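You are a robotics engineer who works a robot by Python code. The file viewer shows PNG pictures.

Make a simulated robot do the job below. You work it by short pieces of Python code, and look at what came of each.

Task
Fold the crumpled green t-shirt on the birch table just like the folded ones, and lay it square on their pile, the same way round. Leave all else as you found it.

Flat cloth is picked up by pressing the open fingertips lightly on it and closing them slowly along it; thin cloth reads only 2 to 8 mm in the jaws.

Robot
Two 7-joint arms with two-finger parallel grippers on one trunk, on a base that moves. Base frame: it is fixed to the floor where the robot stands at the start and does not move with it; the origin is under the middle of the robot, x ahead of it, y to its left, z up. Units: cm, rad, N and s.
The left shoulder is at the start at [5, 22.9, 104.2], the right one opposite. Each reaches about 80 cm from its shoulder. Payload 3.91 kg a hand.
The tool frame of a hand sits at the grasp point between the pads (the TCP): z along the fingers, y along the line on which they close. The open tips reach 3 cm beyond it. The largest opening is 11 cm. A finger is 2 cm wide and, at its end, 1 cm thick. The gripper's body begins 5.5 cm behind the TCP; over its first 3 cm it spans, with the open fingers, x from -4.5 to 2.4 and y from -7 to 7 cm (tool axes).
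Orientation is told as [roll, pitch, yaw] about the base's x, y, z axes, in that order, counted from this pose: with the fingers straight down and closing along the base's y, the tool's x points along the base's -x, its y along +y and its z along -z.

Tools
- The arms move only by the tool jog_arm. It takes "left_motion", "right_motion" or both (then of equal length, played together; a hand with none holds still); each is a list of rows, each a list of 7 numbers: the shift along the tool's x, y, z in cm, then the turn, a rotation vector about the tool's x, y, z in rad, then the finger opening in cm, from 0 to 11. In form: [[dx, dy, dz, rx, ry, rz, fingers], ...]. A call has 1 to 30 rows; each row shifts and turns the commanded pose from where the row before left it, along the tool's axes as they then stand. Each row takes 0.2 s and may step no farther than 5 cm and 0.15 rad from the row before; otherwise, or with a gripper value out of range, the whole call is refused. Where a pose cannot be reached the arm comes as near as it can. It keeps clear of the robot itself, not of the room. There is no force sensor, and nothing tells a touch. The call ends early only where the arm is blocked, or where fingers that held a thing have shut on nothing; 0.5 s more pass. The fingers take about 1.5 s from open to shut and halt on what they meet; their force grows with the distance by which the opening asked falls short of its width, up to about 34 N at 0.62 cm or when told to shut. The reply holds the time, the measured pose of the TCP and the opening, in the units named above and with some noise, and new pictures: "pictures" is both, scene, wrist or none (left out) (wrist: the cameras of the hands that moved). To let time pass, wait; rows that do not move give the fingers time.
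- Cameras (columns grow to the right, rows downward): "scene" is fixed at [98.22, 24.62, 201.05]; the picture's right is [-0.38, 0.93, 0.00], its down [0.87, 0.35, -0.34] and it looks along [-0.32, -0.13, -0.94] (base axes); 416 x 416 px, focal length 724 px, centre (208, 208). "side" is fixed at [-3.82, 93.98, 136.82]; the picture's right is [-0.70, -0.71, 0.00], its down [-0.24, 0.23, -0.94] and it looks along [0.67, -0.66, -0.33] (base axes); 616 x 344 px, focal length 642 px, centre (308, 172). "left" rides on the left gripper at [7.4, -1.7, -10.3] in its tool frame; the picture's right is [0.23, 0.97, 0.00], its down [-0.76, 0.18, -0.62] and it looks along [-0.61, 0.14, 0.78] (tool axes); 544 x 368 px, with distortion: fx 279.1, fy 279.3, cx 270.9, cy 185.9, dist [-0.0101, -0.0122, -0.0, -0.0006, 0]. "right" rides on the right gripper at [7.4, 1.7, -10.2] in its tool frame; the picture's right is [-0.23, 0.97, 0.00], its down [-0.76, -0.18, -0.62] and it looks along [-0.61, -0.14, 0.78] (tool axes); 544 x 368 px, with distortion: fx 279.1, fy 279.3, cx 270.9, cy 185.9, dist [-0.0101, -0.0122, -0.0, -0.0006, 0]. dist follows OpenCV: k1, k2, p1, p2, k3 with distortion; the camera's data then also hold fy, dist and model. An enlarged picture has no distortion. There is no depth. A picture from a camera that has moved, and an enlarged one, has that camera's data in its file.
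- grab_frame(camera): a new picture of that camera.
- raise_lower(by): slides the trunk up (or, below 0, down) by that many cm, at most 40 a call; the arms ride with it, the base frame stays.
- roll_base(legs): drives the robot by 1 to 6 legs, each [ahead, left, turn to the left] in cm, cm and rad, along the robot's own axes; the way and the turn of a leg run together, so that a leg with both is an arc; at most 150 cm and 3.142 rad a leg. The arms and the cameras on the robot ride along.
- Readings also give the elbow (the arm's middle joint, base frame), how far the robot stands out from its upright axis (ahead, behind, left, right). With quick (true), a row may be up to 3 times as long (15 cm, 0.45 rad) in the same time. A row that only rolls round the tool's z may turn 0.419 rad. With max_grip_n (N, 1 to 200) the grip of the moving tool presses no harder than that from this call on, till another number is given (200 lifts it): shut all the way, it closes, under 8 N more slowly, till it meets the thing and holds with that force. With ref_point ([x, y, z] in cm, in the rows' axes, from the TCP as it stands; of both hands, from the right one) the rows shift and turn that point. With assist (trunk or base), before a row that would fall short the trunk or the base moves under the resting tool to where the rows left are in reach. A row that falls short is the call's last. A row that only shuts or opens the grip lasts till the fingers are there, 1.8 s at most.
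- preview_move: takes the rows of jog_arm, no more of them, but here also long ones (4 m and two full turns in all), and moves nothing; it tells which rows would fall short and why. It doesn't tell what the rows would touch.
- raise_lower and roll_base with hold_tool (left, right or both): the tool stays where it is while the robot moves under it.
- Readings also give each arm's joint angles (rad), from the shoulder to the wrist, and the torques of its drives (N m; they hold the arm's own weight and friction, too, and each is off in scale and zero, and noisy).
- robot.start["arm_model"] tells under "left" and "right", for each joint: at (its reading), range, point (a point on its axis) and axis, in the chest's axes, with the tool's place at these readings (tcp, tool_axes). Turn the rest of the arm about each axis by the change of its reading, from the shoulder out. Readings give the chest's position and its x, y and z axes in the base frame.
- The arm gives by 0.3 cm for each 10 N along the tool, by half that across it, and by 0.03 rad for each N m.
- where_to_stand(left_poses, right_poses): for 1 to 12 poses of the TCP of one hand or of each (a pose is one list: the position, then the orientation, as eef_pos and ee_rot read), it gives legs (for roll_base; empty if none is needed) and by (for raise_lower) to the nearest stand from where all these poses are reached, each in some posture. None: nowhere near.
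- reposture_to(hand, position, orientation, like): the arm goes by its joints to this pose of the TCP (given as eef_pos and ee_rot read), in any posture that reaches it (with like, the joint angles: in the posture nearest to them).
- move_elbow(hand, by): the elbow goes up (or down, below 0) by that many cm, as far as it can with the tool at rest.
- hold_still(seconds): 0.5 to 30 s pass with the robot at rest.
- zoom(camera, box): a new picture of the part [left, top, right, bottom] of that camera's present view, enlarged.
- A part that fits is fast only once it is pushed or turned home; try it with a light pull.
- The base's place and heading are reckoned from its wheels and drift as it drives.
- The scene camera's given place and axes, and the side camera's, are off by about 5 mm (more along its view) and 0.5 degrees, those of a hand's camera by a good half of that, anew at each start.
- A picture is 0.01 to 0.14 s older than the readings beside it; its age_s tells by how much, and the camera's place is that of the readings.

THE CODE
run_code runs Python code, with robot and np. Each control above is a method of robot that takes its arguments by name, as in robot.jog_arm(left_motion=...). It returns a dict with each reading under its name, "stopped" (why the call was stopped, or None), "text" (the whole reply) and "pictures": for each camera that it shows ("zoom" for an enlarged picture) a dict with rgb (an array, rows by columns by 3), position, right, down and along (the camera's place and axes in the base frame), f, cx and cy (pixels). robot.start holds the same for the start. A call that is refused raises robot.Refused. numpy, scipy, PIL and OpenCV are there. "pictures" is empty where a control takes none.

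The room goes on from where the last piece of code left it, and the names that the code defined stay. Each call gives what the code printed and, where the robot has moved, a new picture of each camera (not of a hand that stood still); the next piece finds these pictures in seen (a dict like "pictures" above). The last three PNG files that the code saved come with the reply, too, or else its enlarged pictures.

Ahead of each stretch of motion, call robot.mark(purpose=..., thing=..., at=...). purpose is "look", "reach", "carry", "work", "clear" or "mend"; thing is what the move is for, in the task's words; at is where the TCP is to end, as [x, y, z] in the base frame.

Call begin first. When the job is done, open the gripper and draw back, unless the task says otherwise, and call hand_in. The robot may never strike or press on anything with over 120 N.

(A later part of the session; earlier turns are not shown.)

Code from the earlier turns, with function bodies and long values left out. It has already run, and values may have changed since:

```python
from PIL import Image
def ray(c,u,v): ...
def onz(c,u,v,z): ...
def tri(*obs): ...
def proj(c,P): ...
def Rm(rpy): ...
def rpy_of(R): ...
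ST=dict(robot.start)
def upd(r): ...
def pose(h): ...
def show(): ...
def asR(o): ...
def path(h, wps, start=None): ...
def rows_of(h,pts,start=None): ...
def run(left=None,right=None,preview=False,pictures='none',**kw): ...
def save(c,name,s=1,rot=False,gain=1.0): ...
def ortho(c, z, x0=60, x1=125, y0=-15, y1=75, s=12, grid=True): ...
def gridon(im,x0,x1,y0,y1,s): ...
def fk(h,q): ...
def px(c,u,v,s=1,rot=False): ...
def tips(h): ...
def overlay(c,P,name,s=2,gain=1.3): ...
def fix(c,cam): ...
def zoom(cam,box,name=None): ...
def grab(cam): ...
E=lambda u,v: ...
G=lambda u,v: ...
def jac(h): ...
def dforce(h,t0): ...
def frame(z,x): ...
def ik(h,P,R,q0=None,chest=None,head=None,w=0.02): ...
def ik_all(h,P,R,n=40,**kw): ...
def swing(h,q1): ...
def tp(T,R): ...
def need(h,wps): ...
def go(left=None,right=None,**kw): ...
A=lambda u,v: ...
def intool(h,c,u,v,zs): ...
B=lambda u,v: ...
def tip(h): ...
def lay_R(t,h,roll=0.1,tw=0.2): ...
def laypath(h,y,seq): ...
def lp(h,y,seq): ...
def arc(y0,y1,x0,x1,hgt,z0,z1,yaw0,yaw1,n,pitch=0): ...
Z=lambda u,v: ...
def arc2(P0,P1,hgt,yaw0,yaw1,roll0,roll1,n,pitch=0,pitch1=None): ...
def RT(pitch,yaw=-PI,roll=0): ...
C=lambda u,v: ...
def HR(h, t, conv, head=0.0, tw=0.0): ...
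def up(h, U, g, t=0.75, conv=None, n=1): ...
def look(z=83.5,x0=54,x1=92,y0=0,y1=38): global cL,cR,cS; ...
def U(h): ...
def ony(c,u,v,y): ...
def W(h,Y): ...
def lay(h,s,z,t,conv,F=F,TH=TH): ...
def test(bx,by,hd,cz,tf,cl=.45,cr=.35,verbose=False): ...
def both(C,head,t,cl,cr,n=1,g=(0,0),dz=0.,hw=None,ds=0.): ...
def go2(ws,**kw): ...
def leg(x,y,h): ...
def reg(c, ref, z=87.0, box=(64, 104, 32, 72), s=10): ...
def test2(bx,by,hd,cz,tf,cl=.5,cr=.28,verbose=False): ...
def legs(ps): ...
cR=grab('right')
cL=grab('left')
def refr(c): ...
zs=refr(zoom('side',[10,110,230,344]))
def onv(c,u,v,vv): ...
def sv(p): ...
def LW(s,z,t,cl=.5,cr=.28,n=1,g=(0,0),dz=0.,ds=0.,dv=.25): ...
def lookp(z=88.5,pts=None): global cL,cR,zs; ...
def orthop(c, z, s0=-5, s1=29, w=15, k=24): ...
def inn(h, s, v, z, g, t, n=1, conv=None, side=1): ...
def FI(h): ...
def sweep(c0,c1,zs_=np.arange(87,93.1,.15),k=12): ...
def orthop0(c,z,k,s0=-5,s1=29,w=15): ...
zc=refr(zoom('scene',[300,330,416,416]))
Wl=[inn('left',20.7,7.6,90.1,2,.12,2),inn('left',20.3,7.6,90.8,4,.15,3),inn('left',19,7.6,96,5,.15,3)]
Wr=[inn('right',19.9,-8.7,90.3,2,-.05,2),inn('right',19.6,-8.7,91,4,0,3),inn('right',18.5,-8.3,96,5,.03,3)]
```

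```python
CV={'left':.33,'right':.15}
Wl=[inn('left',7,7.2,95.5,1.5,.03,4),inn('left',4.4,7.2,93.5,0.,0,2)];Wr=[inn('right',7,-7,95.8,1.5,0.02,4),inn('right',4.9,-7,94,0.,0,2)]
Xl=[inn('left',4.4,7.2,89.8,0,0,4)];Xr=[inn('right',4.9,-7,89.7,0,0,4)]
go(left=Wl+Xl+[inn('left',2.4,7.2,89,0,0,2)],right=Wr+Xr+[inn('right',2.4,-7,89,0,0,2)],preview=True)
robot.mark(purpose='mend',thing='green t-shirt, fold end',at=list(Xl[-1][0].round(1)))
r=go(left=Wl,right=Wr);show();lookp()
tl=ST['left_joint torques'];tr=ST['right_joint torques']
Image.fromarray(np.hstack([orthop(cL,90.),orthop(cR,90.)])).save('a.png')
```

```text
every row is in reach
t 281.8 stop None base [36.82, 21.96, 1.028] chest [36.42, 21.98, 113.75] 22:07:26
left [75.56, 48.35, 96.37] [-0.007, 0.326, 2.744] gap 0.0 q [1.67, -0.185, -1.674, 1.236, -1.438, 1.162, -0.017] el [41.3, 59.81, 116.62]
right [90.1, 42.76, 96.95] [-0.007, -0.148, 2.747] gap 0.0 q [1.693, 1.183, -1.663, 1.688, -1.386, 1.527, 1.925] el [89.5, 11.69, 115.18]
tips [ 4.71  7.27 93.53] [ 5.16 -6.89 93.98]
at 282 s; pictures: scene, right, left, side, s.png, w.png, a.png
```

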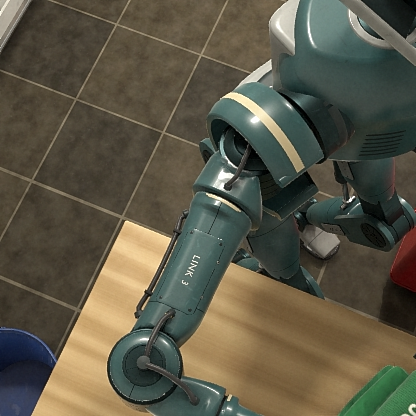

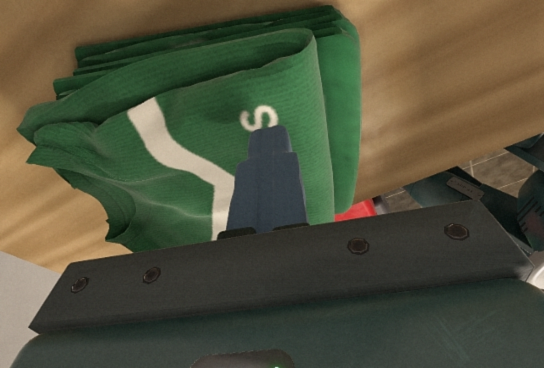

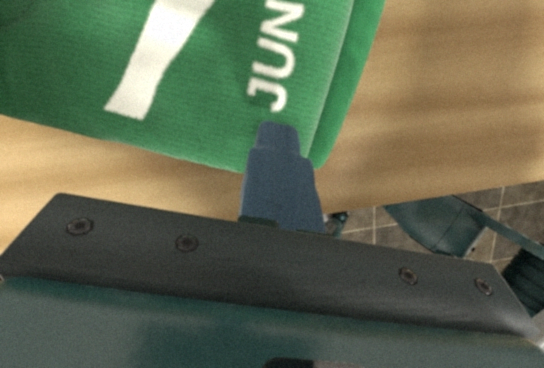

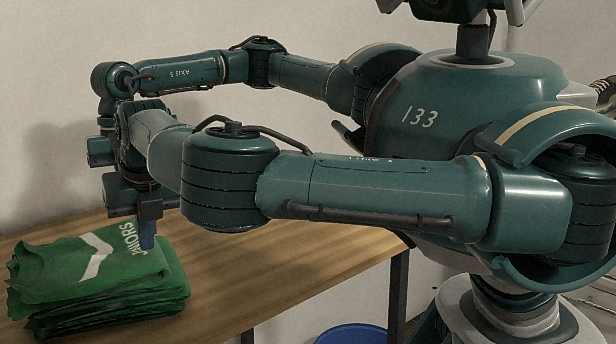

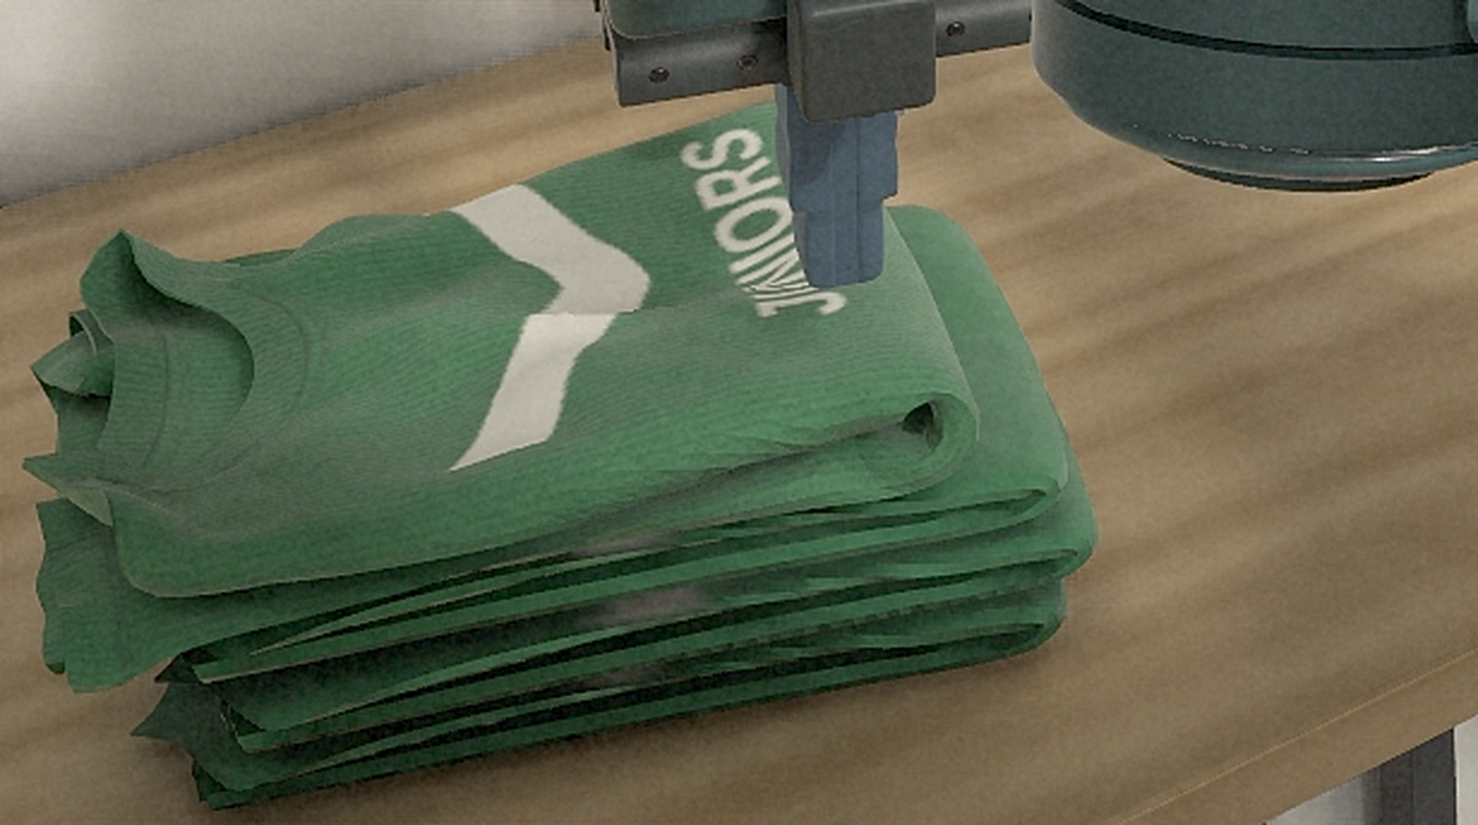

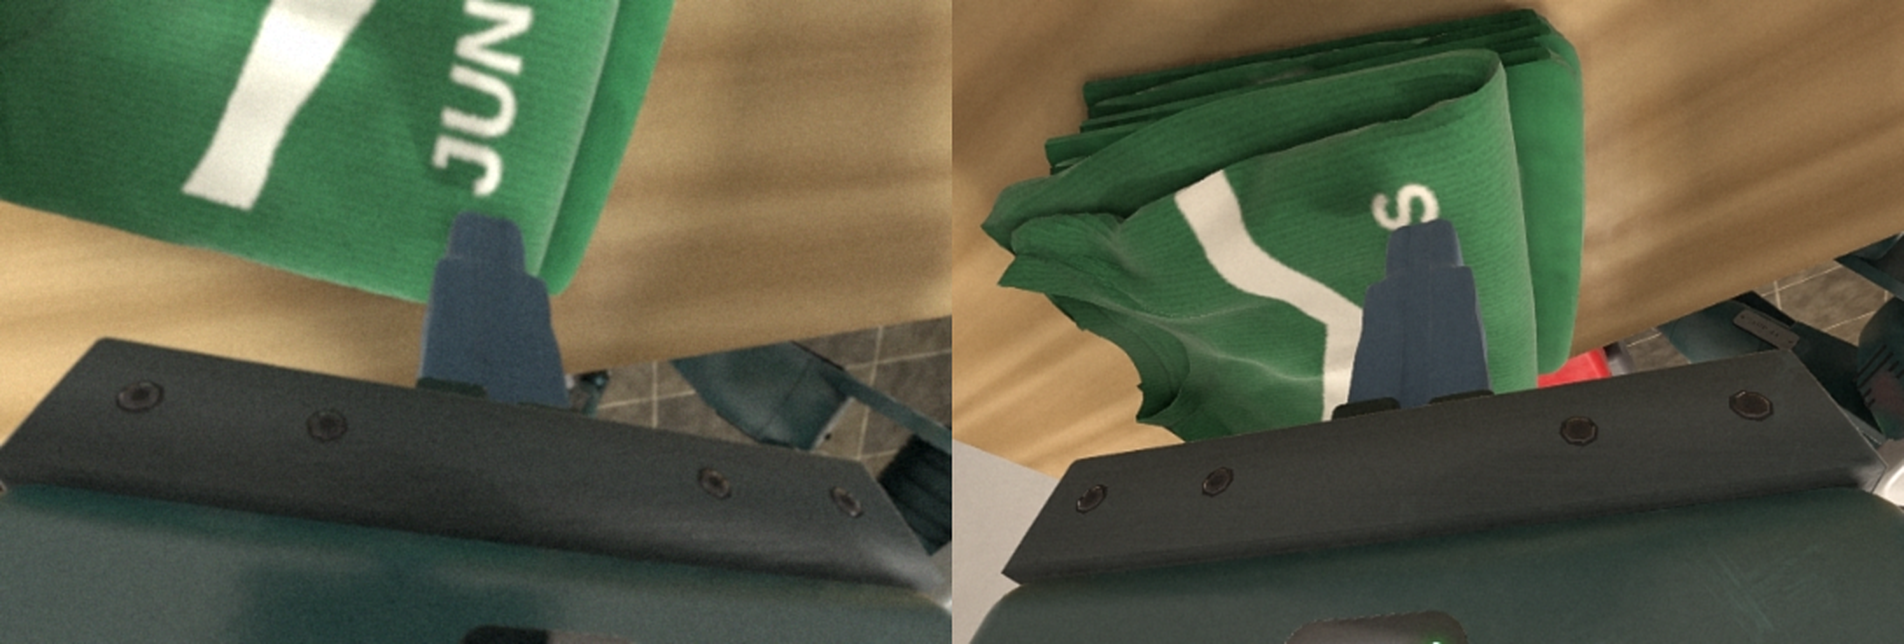

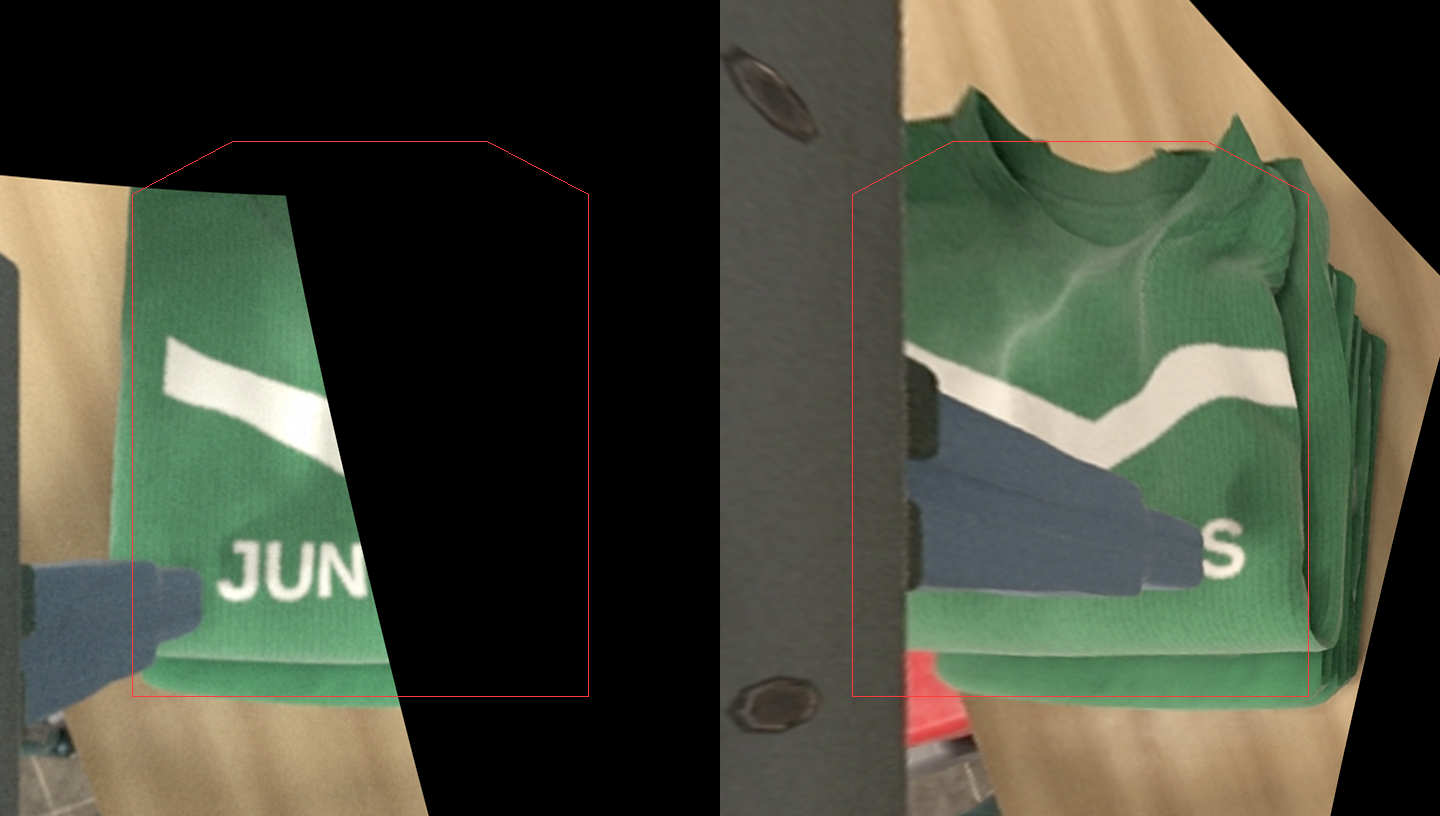

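```python
ZL,ZR=89.6,89.4
r=go(left=[inn('left',4.4,7.2,91,0,0,2),inn('left',4.4,7.2,ZL,0,0,2)],right=[inn('right',4.6,-7,91,0,0,2),inn('right',4.6,-7,ZR,0,0,2)])
print(sv(tip('left')),sv(tip('right')),dforce('left',tl),dforce('right',tr))
lookp()
```

```text
[ 4.63  7.16 89.48] [ 4.85 -6.97 89.51] [ 0.6  0.8 -0.8] [0.4 1.8 0.2]
tips [ 4.63  7.16 89.48] [ 4.85 -6.97 89.51]
at 283 s; pictures: scene, right, left, side, s.png, w.png
```

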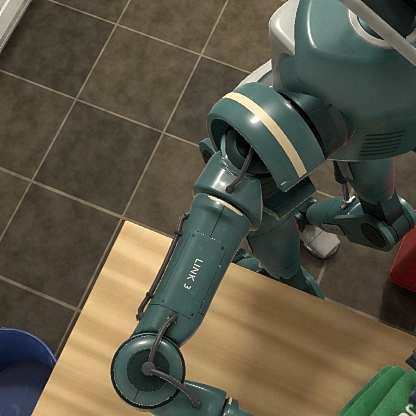

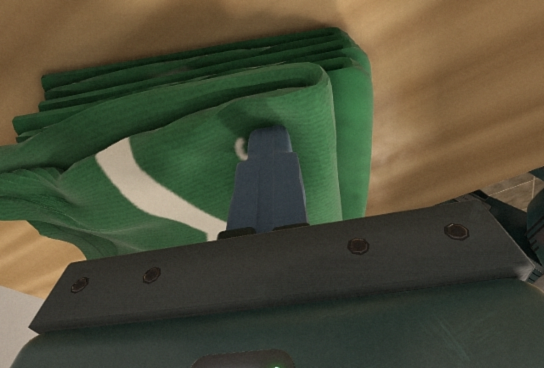

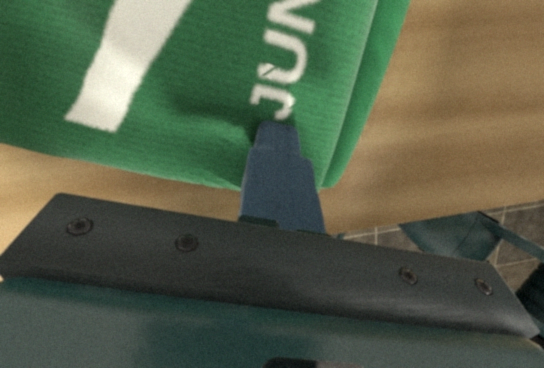

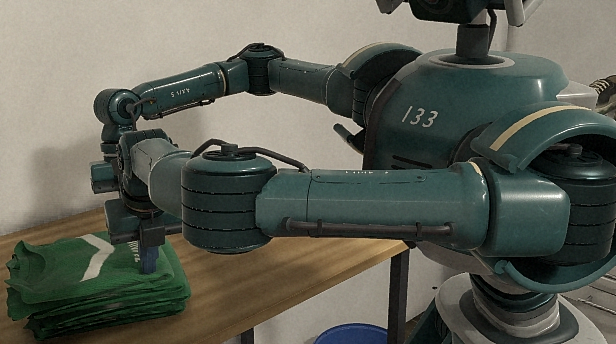

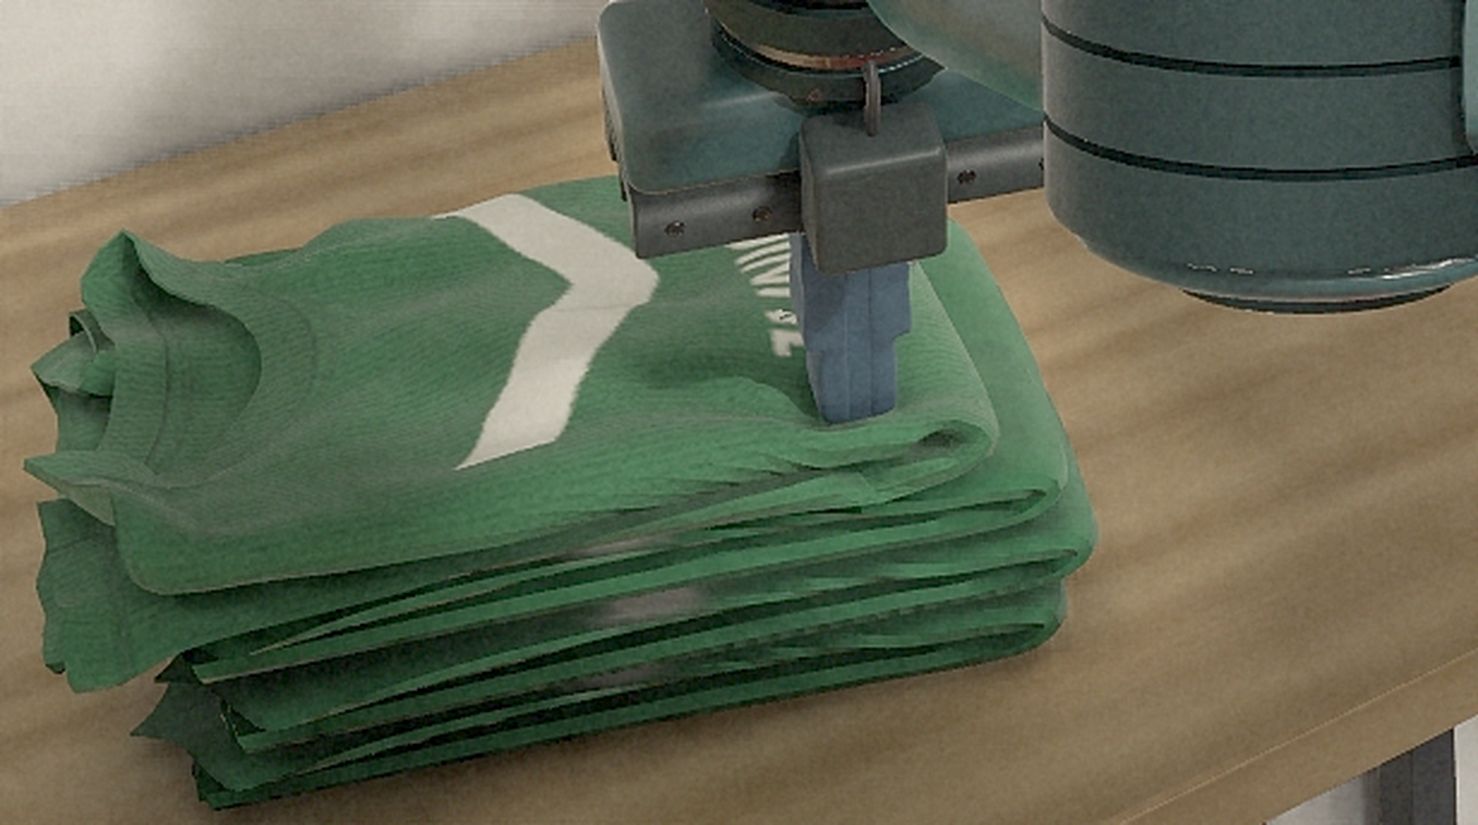

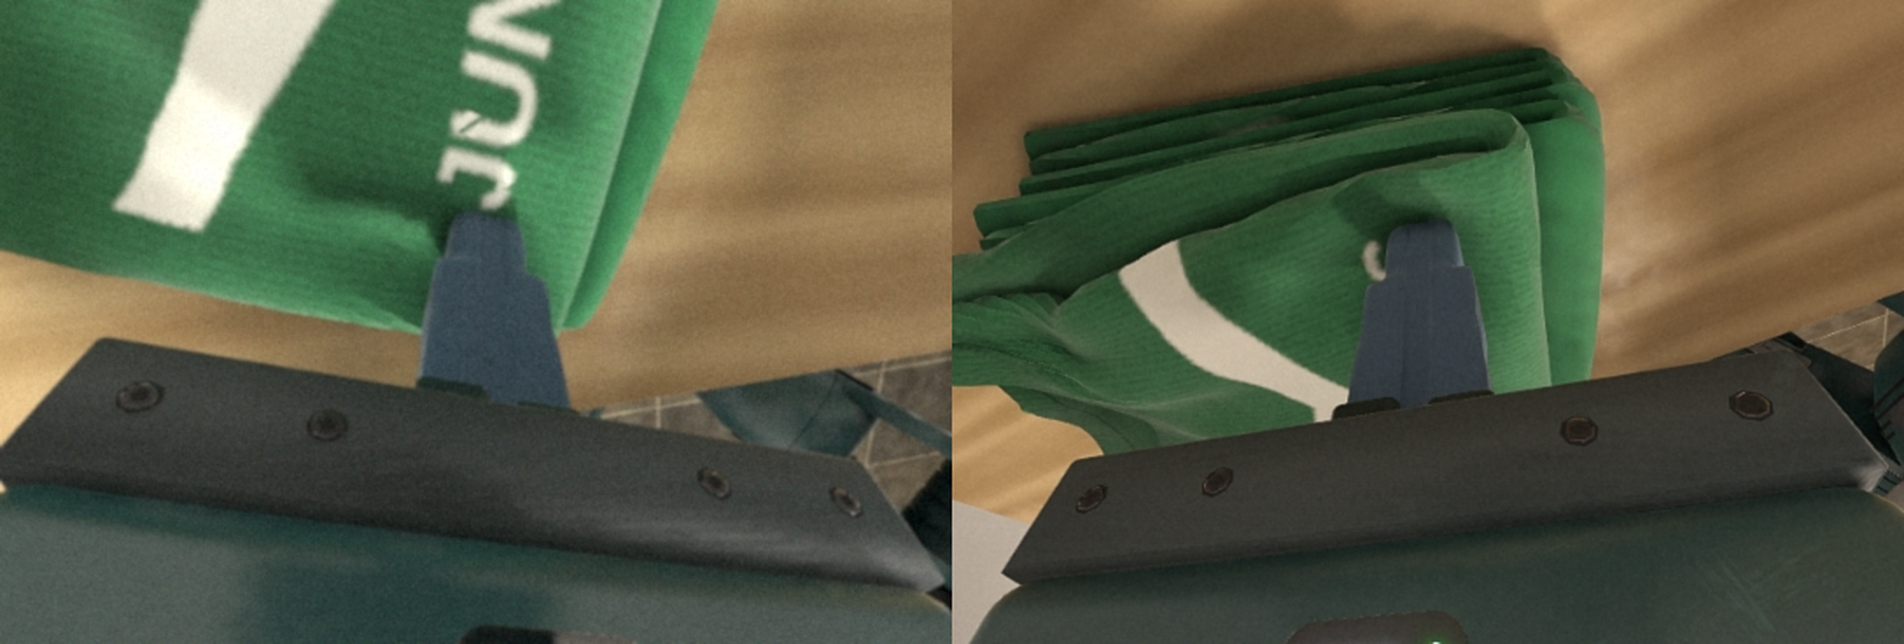

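```python
tl=ST['left_joint torques'];tr=ST['right_joint torques']
ZL,ZR=89.1,89.0
for i in range(4):
    r=go(left=[inn('left',4.4,7.2,ZL,0,0,1)],right=[inn('right',4.6,-7,ZR,0,0,1)])
    fl,fr=dforce('left',tl),dforce('right',tr);print(sv(tip('left')),sv(tip('right')),fl,fr)
    if fl[2]>2 and fr[2]>2: break
    if fl[2]<=2: ZL-=.25
    if fr[2]<=2: ZR-=.25
zs0=refr(zoom('side',[0,200,230,344]))
r=go(left=[inn('left',3.5,7.2,ZL,0,0,3)],right=[inn('right',3.7,-7,ZR,0,0,3)])
print(ZL,ZR,dforce('left',tl),dforce('right',tr));lookp()
a=zs0['rgb'].mean(2);b=zs['rgb'].mean(2)
Image.fromarray(np.clip(np.dstack([a,b,b])*1.8,0,255).astype(np.uint8)).resize((1478,826),Image.LANCZOS).save('d.png')
```

```text
[ 4.63  7.16 89.22] [ 4.83 -6.97 89.02] [-0.8  0.5  2.5] [1.  0.3 1.3]
[ 4.64  7.27 89.09] [ 4.88 -6.95 88.9 ] [ 1.6 -0.7  1.9] [0.7 1.6 2.6]
[ 4.65  7.22 88.96] [ 4.88 -6.99 88.84] [-0.7 -0.1  5.1] [-0.9  1.1  4.8]
88.85 88.75 [2.6 2.9 4.7] [2.2 6.1 6.4]
tips [ 4.    7.22 88.89] [ 4.19 -7.02 88.81]
at 286 s; pictures: scene, right, left, side, s.png, w.png, d.png
```

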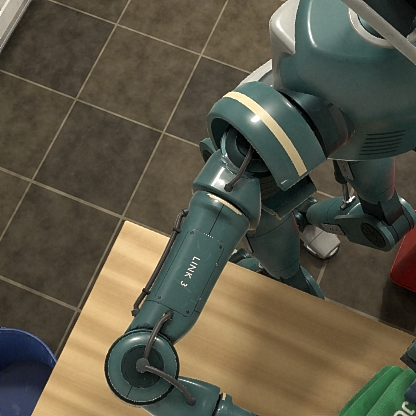

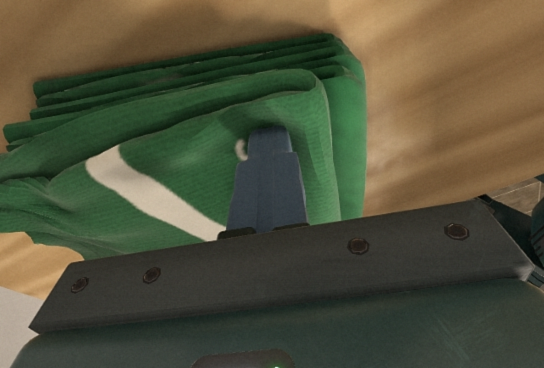

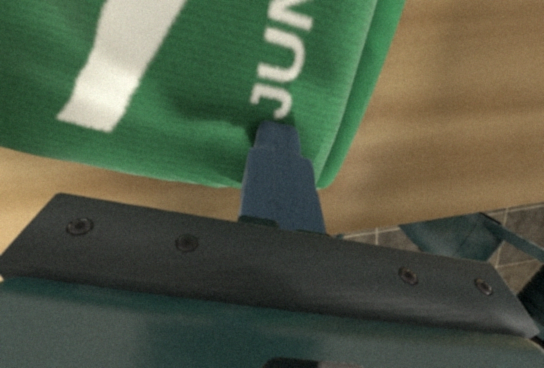

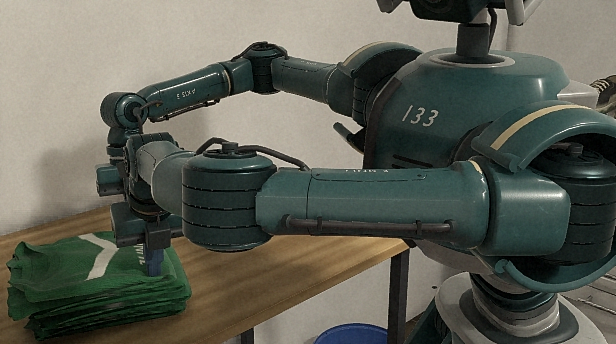

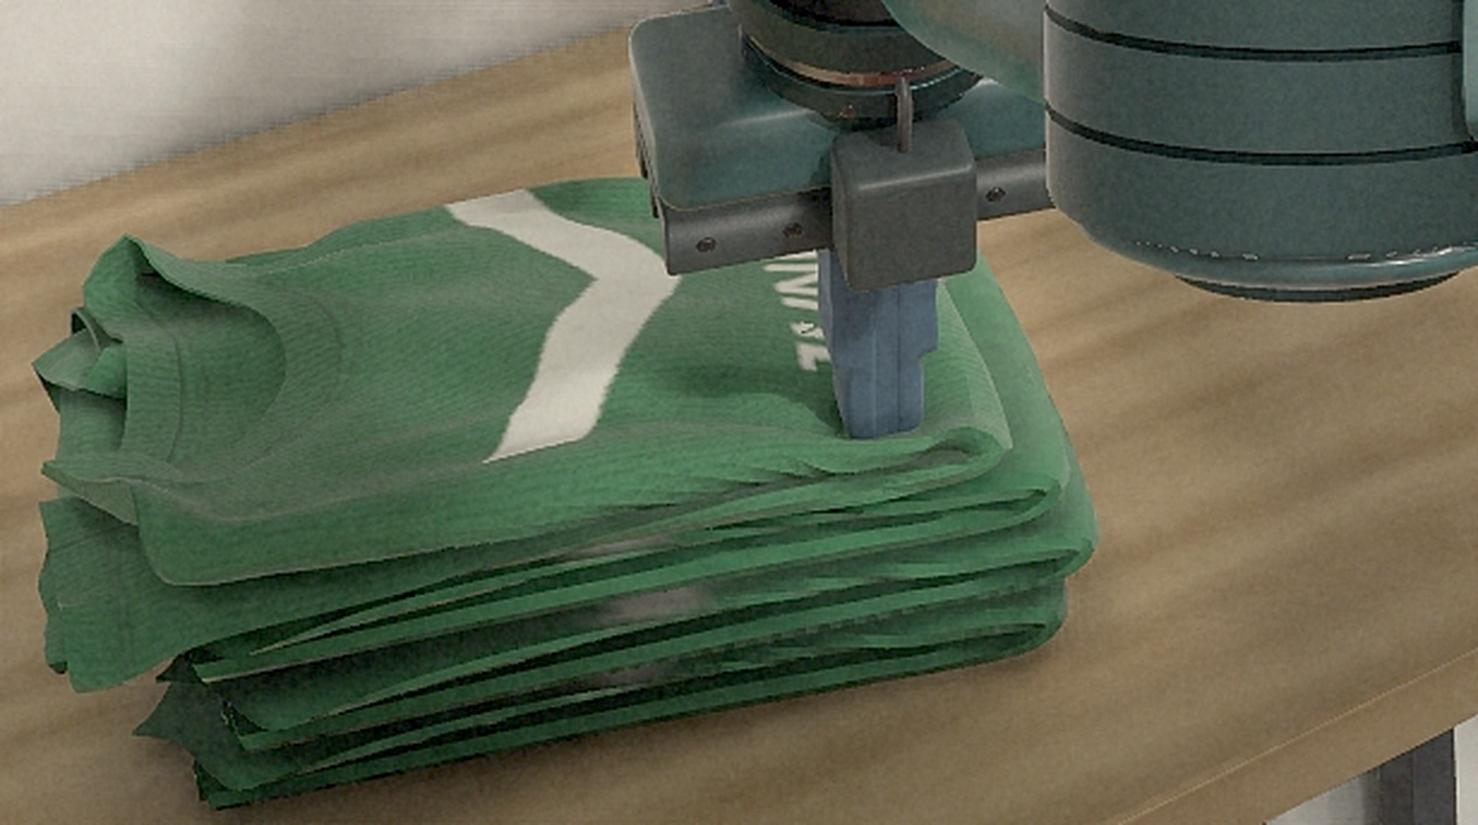

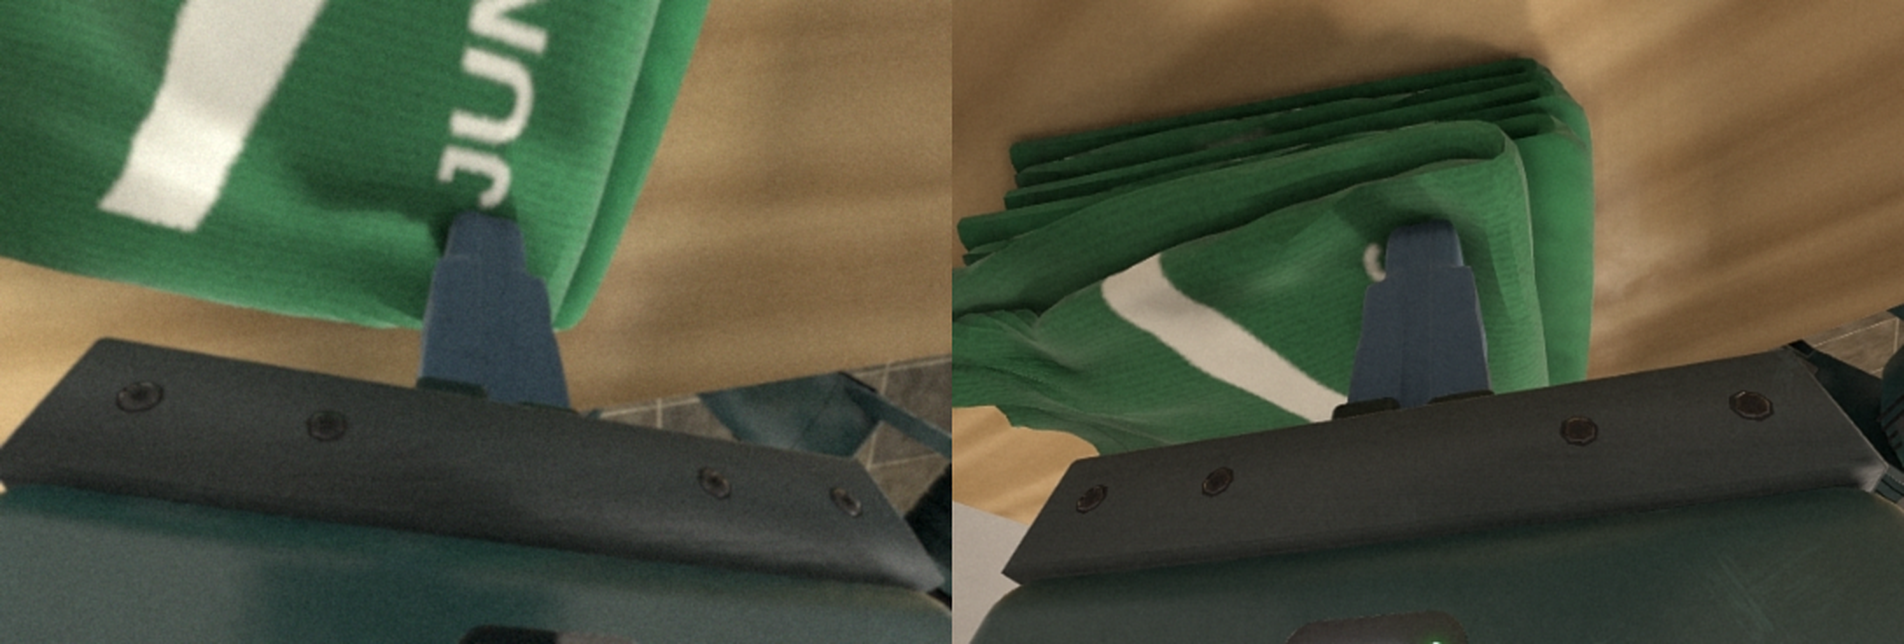

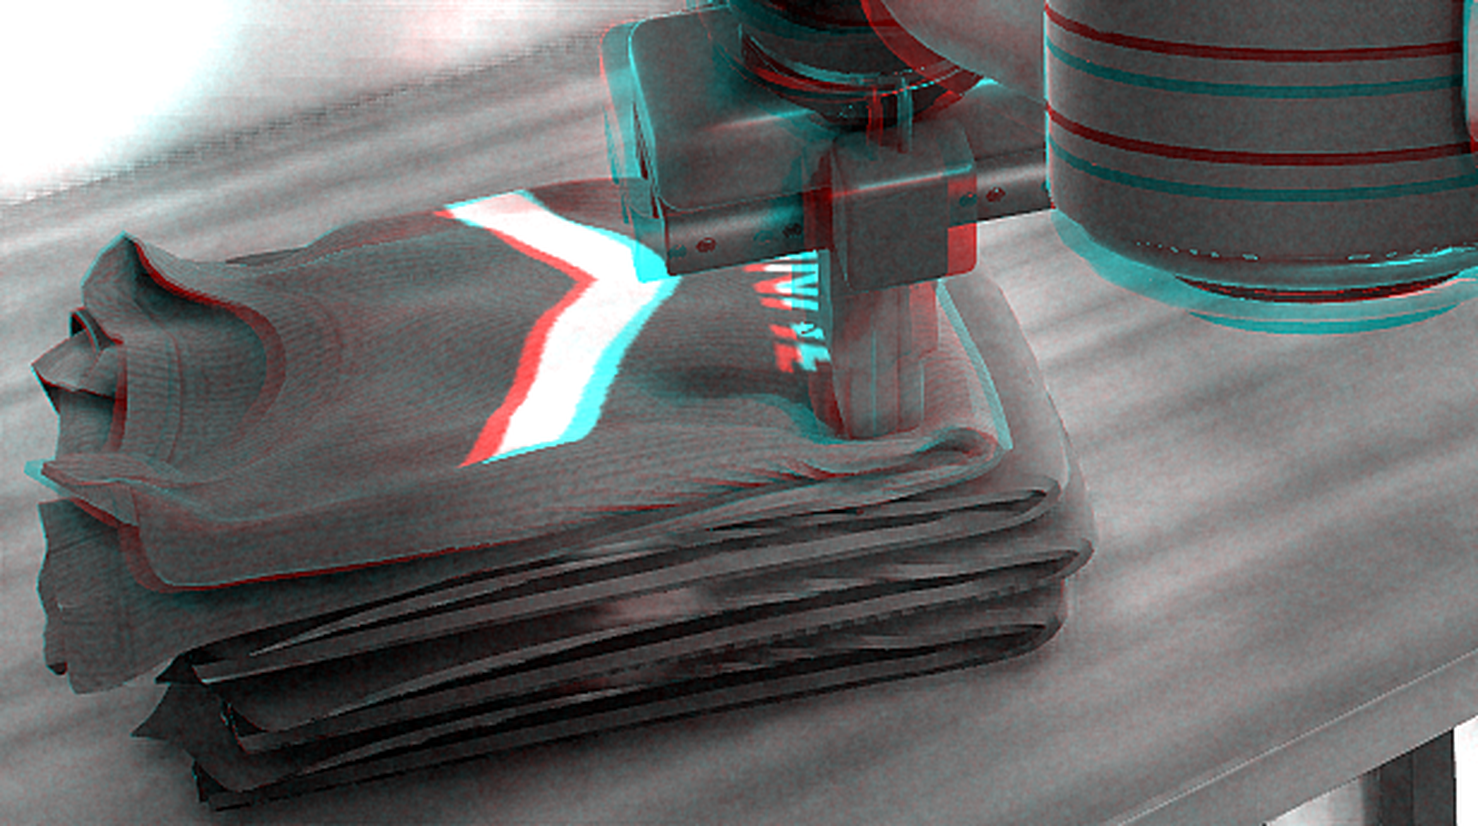

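```python
robot.mark(purpose='mend',thing='green t-shirt, fold end',at=list(inn('left',3.7,7.2,89.05,3.8,.16,side=-1)[0].round(1)))
def Wf(h,v,z,ds): return [inn(h,4.3+ds,v,91.8,0,.03,2,side=-1),inn(h,3.9+ds,v,92.3,3.9,.12,3,side=-1),inn(h,3.7+ds,v,z,3.9,.16,3,side=-1)]
r=go(left=Wf('left',7.2,89.1,0),right=Wf('right',-7,88.95,.2))
print(FI('left'),FI('right'),dforce('left',tl),dforce('right',tr));lookp()
zR=zoom('right',[200,30,400,200]);save(zR,'a.png',2,gain=1.7)
```

```text
(array([-0.36,  7.18, 88.36]), array([ 3.51,  7.18, 88.97])) (array([-0.24, -7.05, 88.21]), array([ 3.67, -7.05, 88.83])) [ 0.5 -0.7  3.5] [2.2 3.  5.4]
tips [ 1.57  7.18 88.67] [ 1.72 -7.05 88.52]
at 288 s; pictures: scene, right, left, side, s.png, w.png, a.png
```

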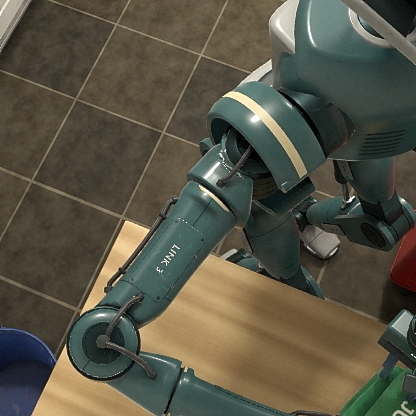

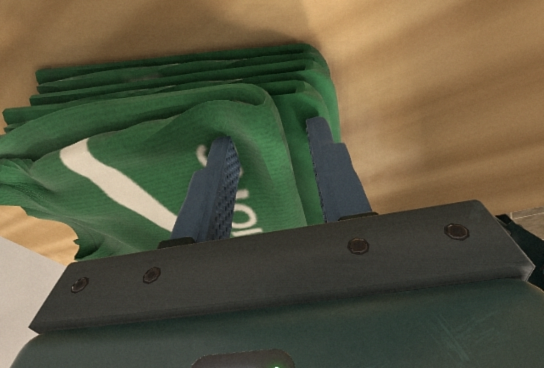

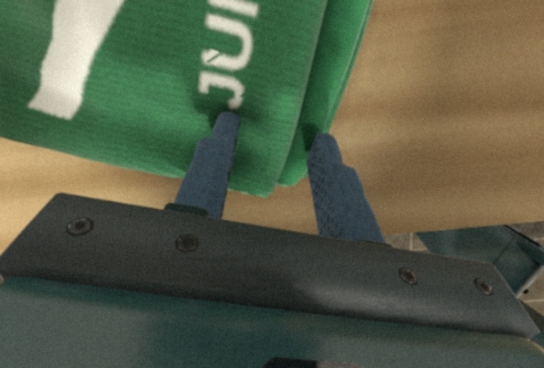

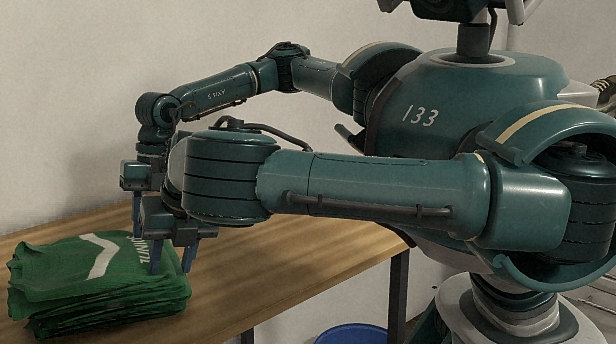

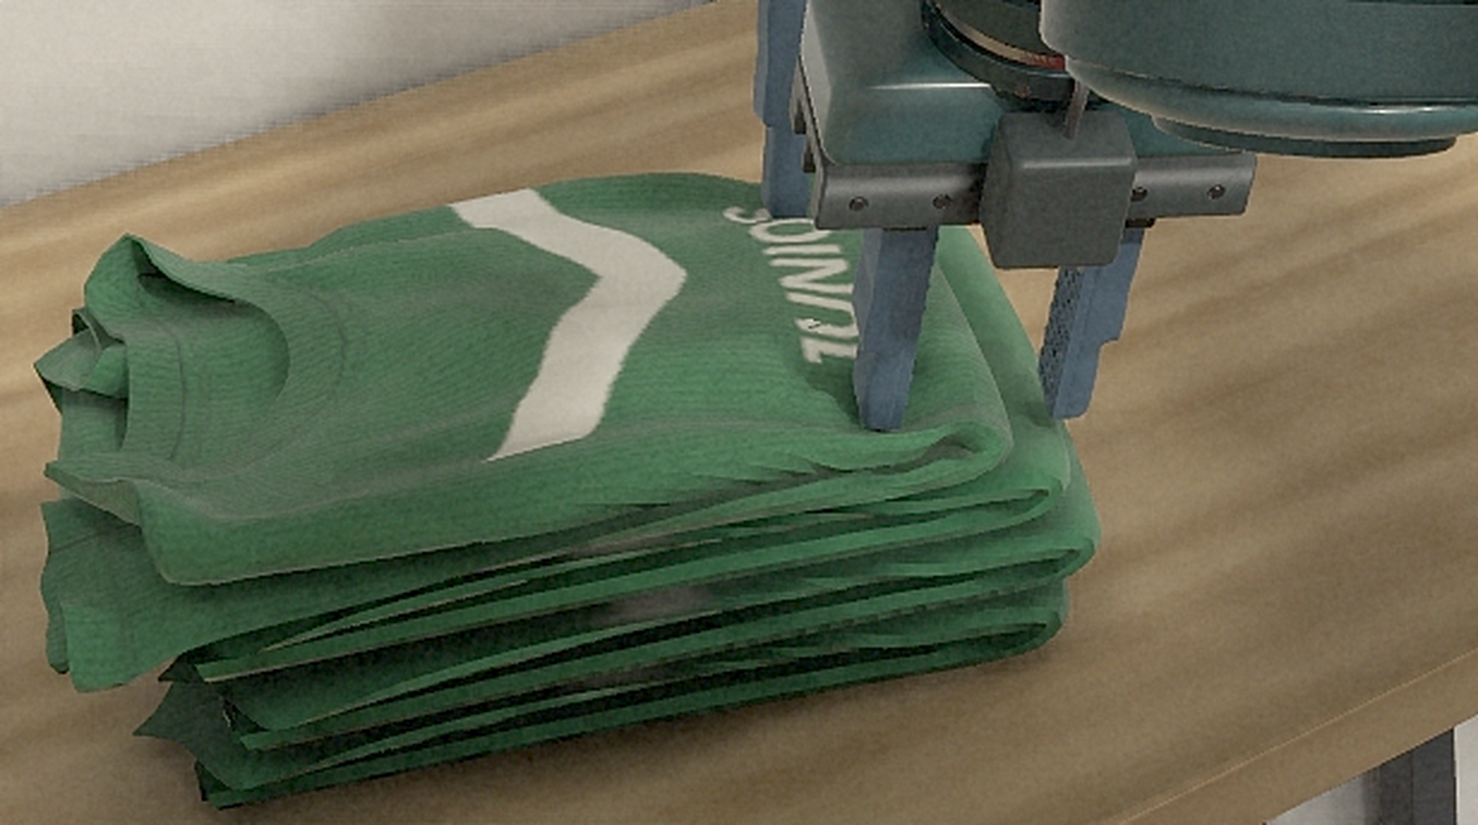

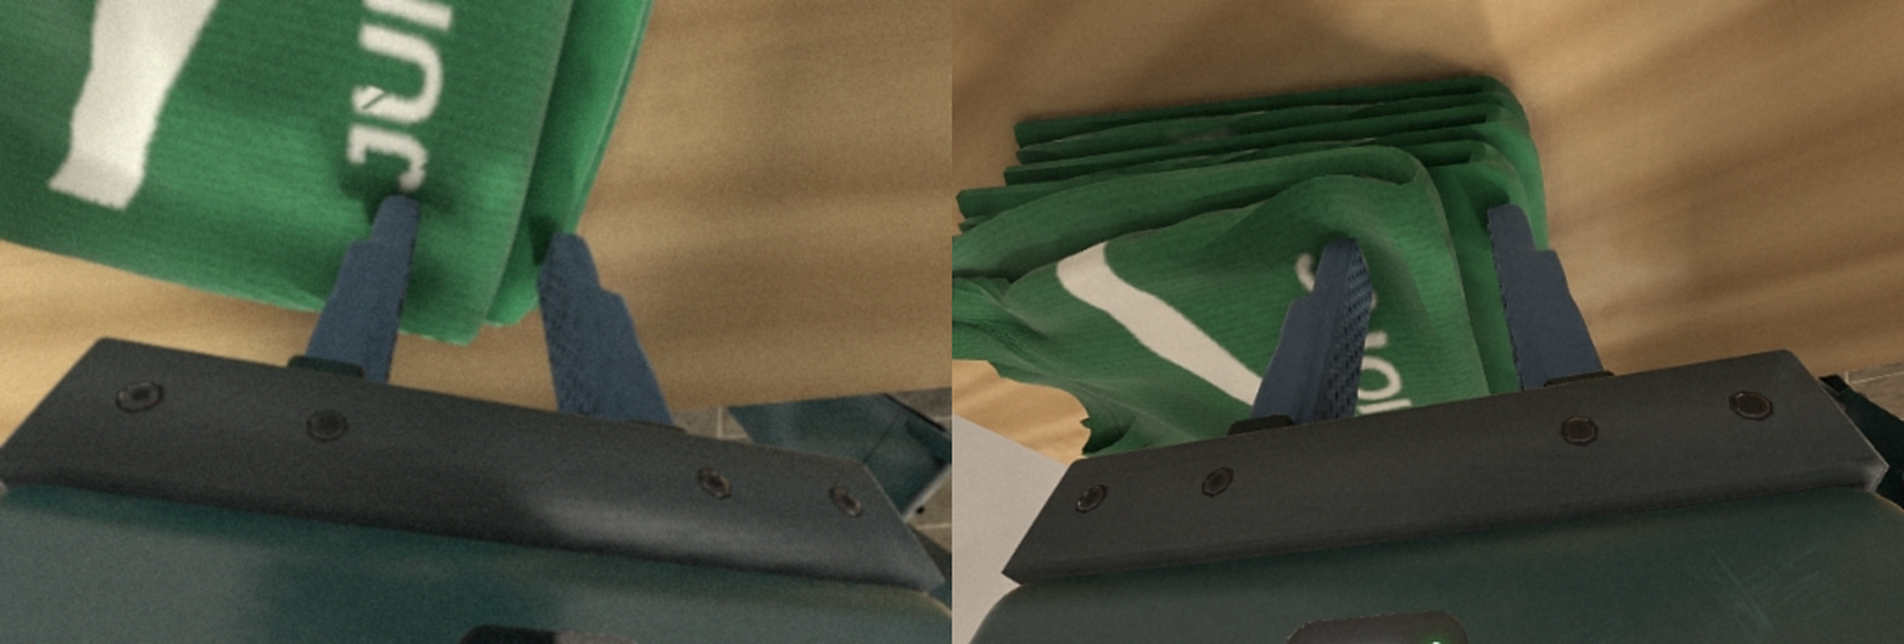

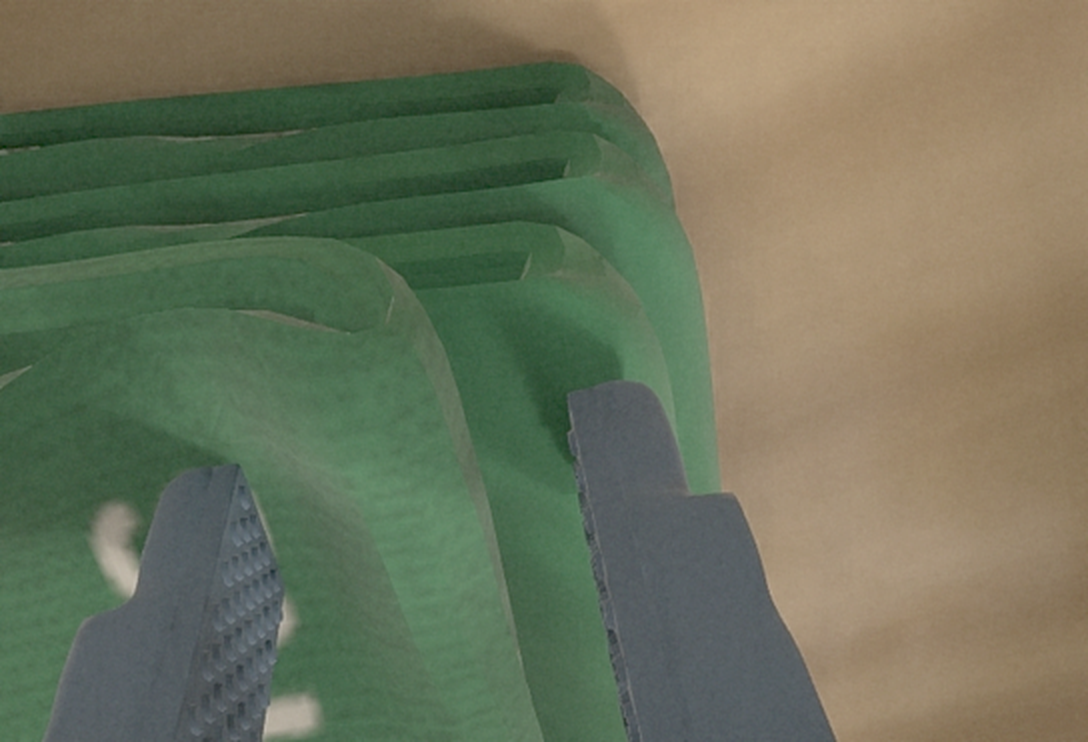

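```python
robot.mark(purpose='mend',thing='green t-shirt, fold end',at=list(inn('left',2,7.2,90,0,.36,side=-1)[0].round(1)))
def Wc(h,v,z,ds): return [inn(h,3.95+ds,v,z,2.5,.22,3,side=-1),inn(h,4.2+ds,v,z,1.2,.34,3,side=-1),inn(h,3.95+ds,v,z-.05,0,.38,3,side=-1),inn(h,3.95+ds,v,z-.05,0,.38,1,side=-1)]
r=go(left=Wc('left',7.2,89.12,0),right=Wc('right',-7,89.0,.2))
print(ST['left_finger_gap'],ST['right_finger_gap'],FI('left'),FI('right'),dforce('left',tl),dforce('right',tr));lookp()
zR=zoom('right',[180,30,380,200]);save(zR,'a.png',2,gain=1.7)
```

```text
0.65 0.76 (array([ 3.26,  7.18, 88.85]), array([ 3.87,  7.18, 89.09])) (array([ 3.45, -6.98, 88.81]), array([ 4.15, -6.98, 89.09])) [-1.9 -4.6  5.7] [-0.3  2.6  6.8]
tips [ 3.56  7.18 88.97] [ 3.8  -6.98 88.95]
at 290 s; pictures: scene, right, left, side, s.png, w.png, a.png
```

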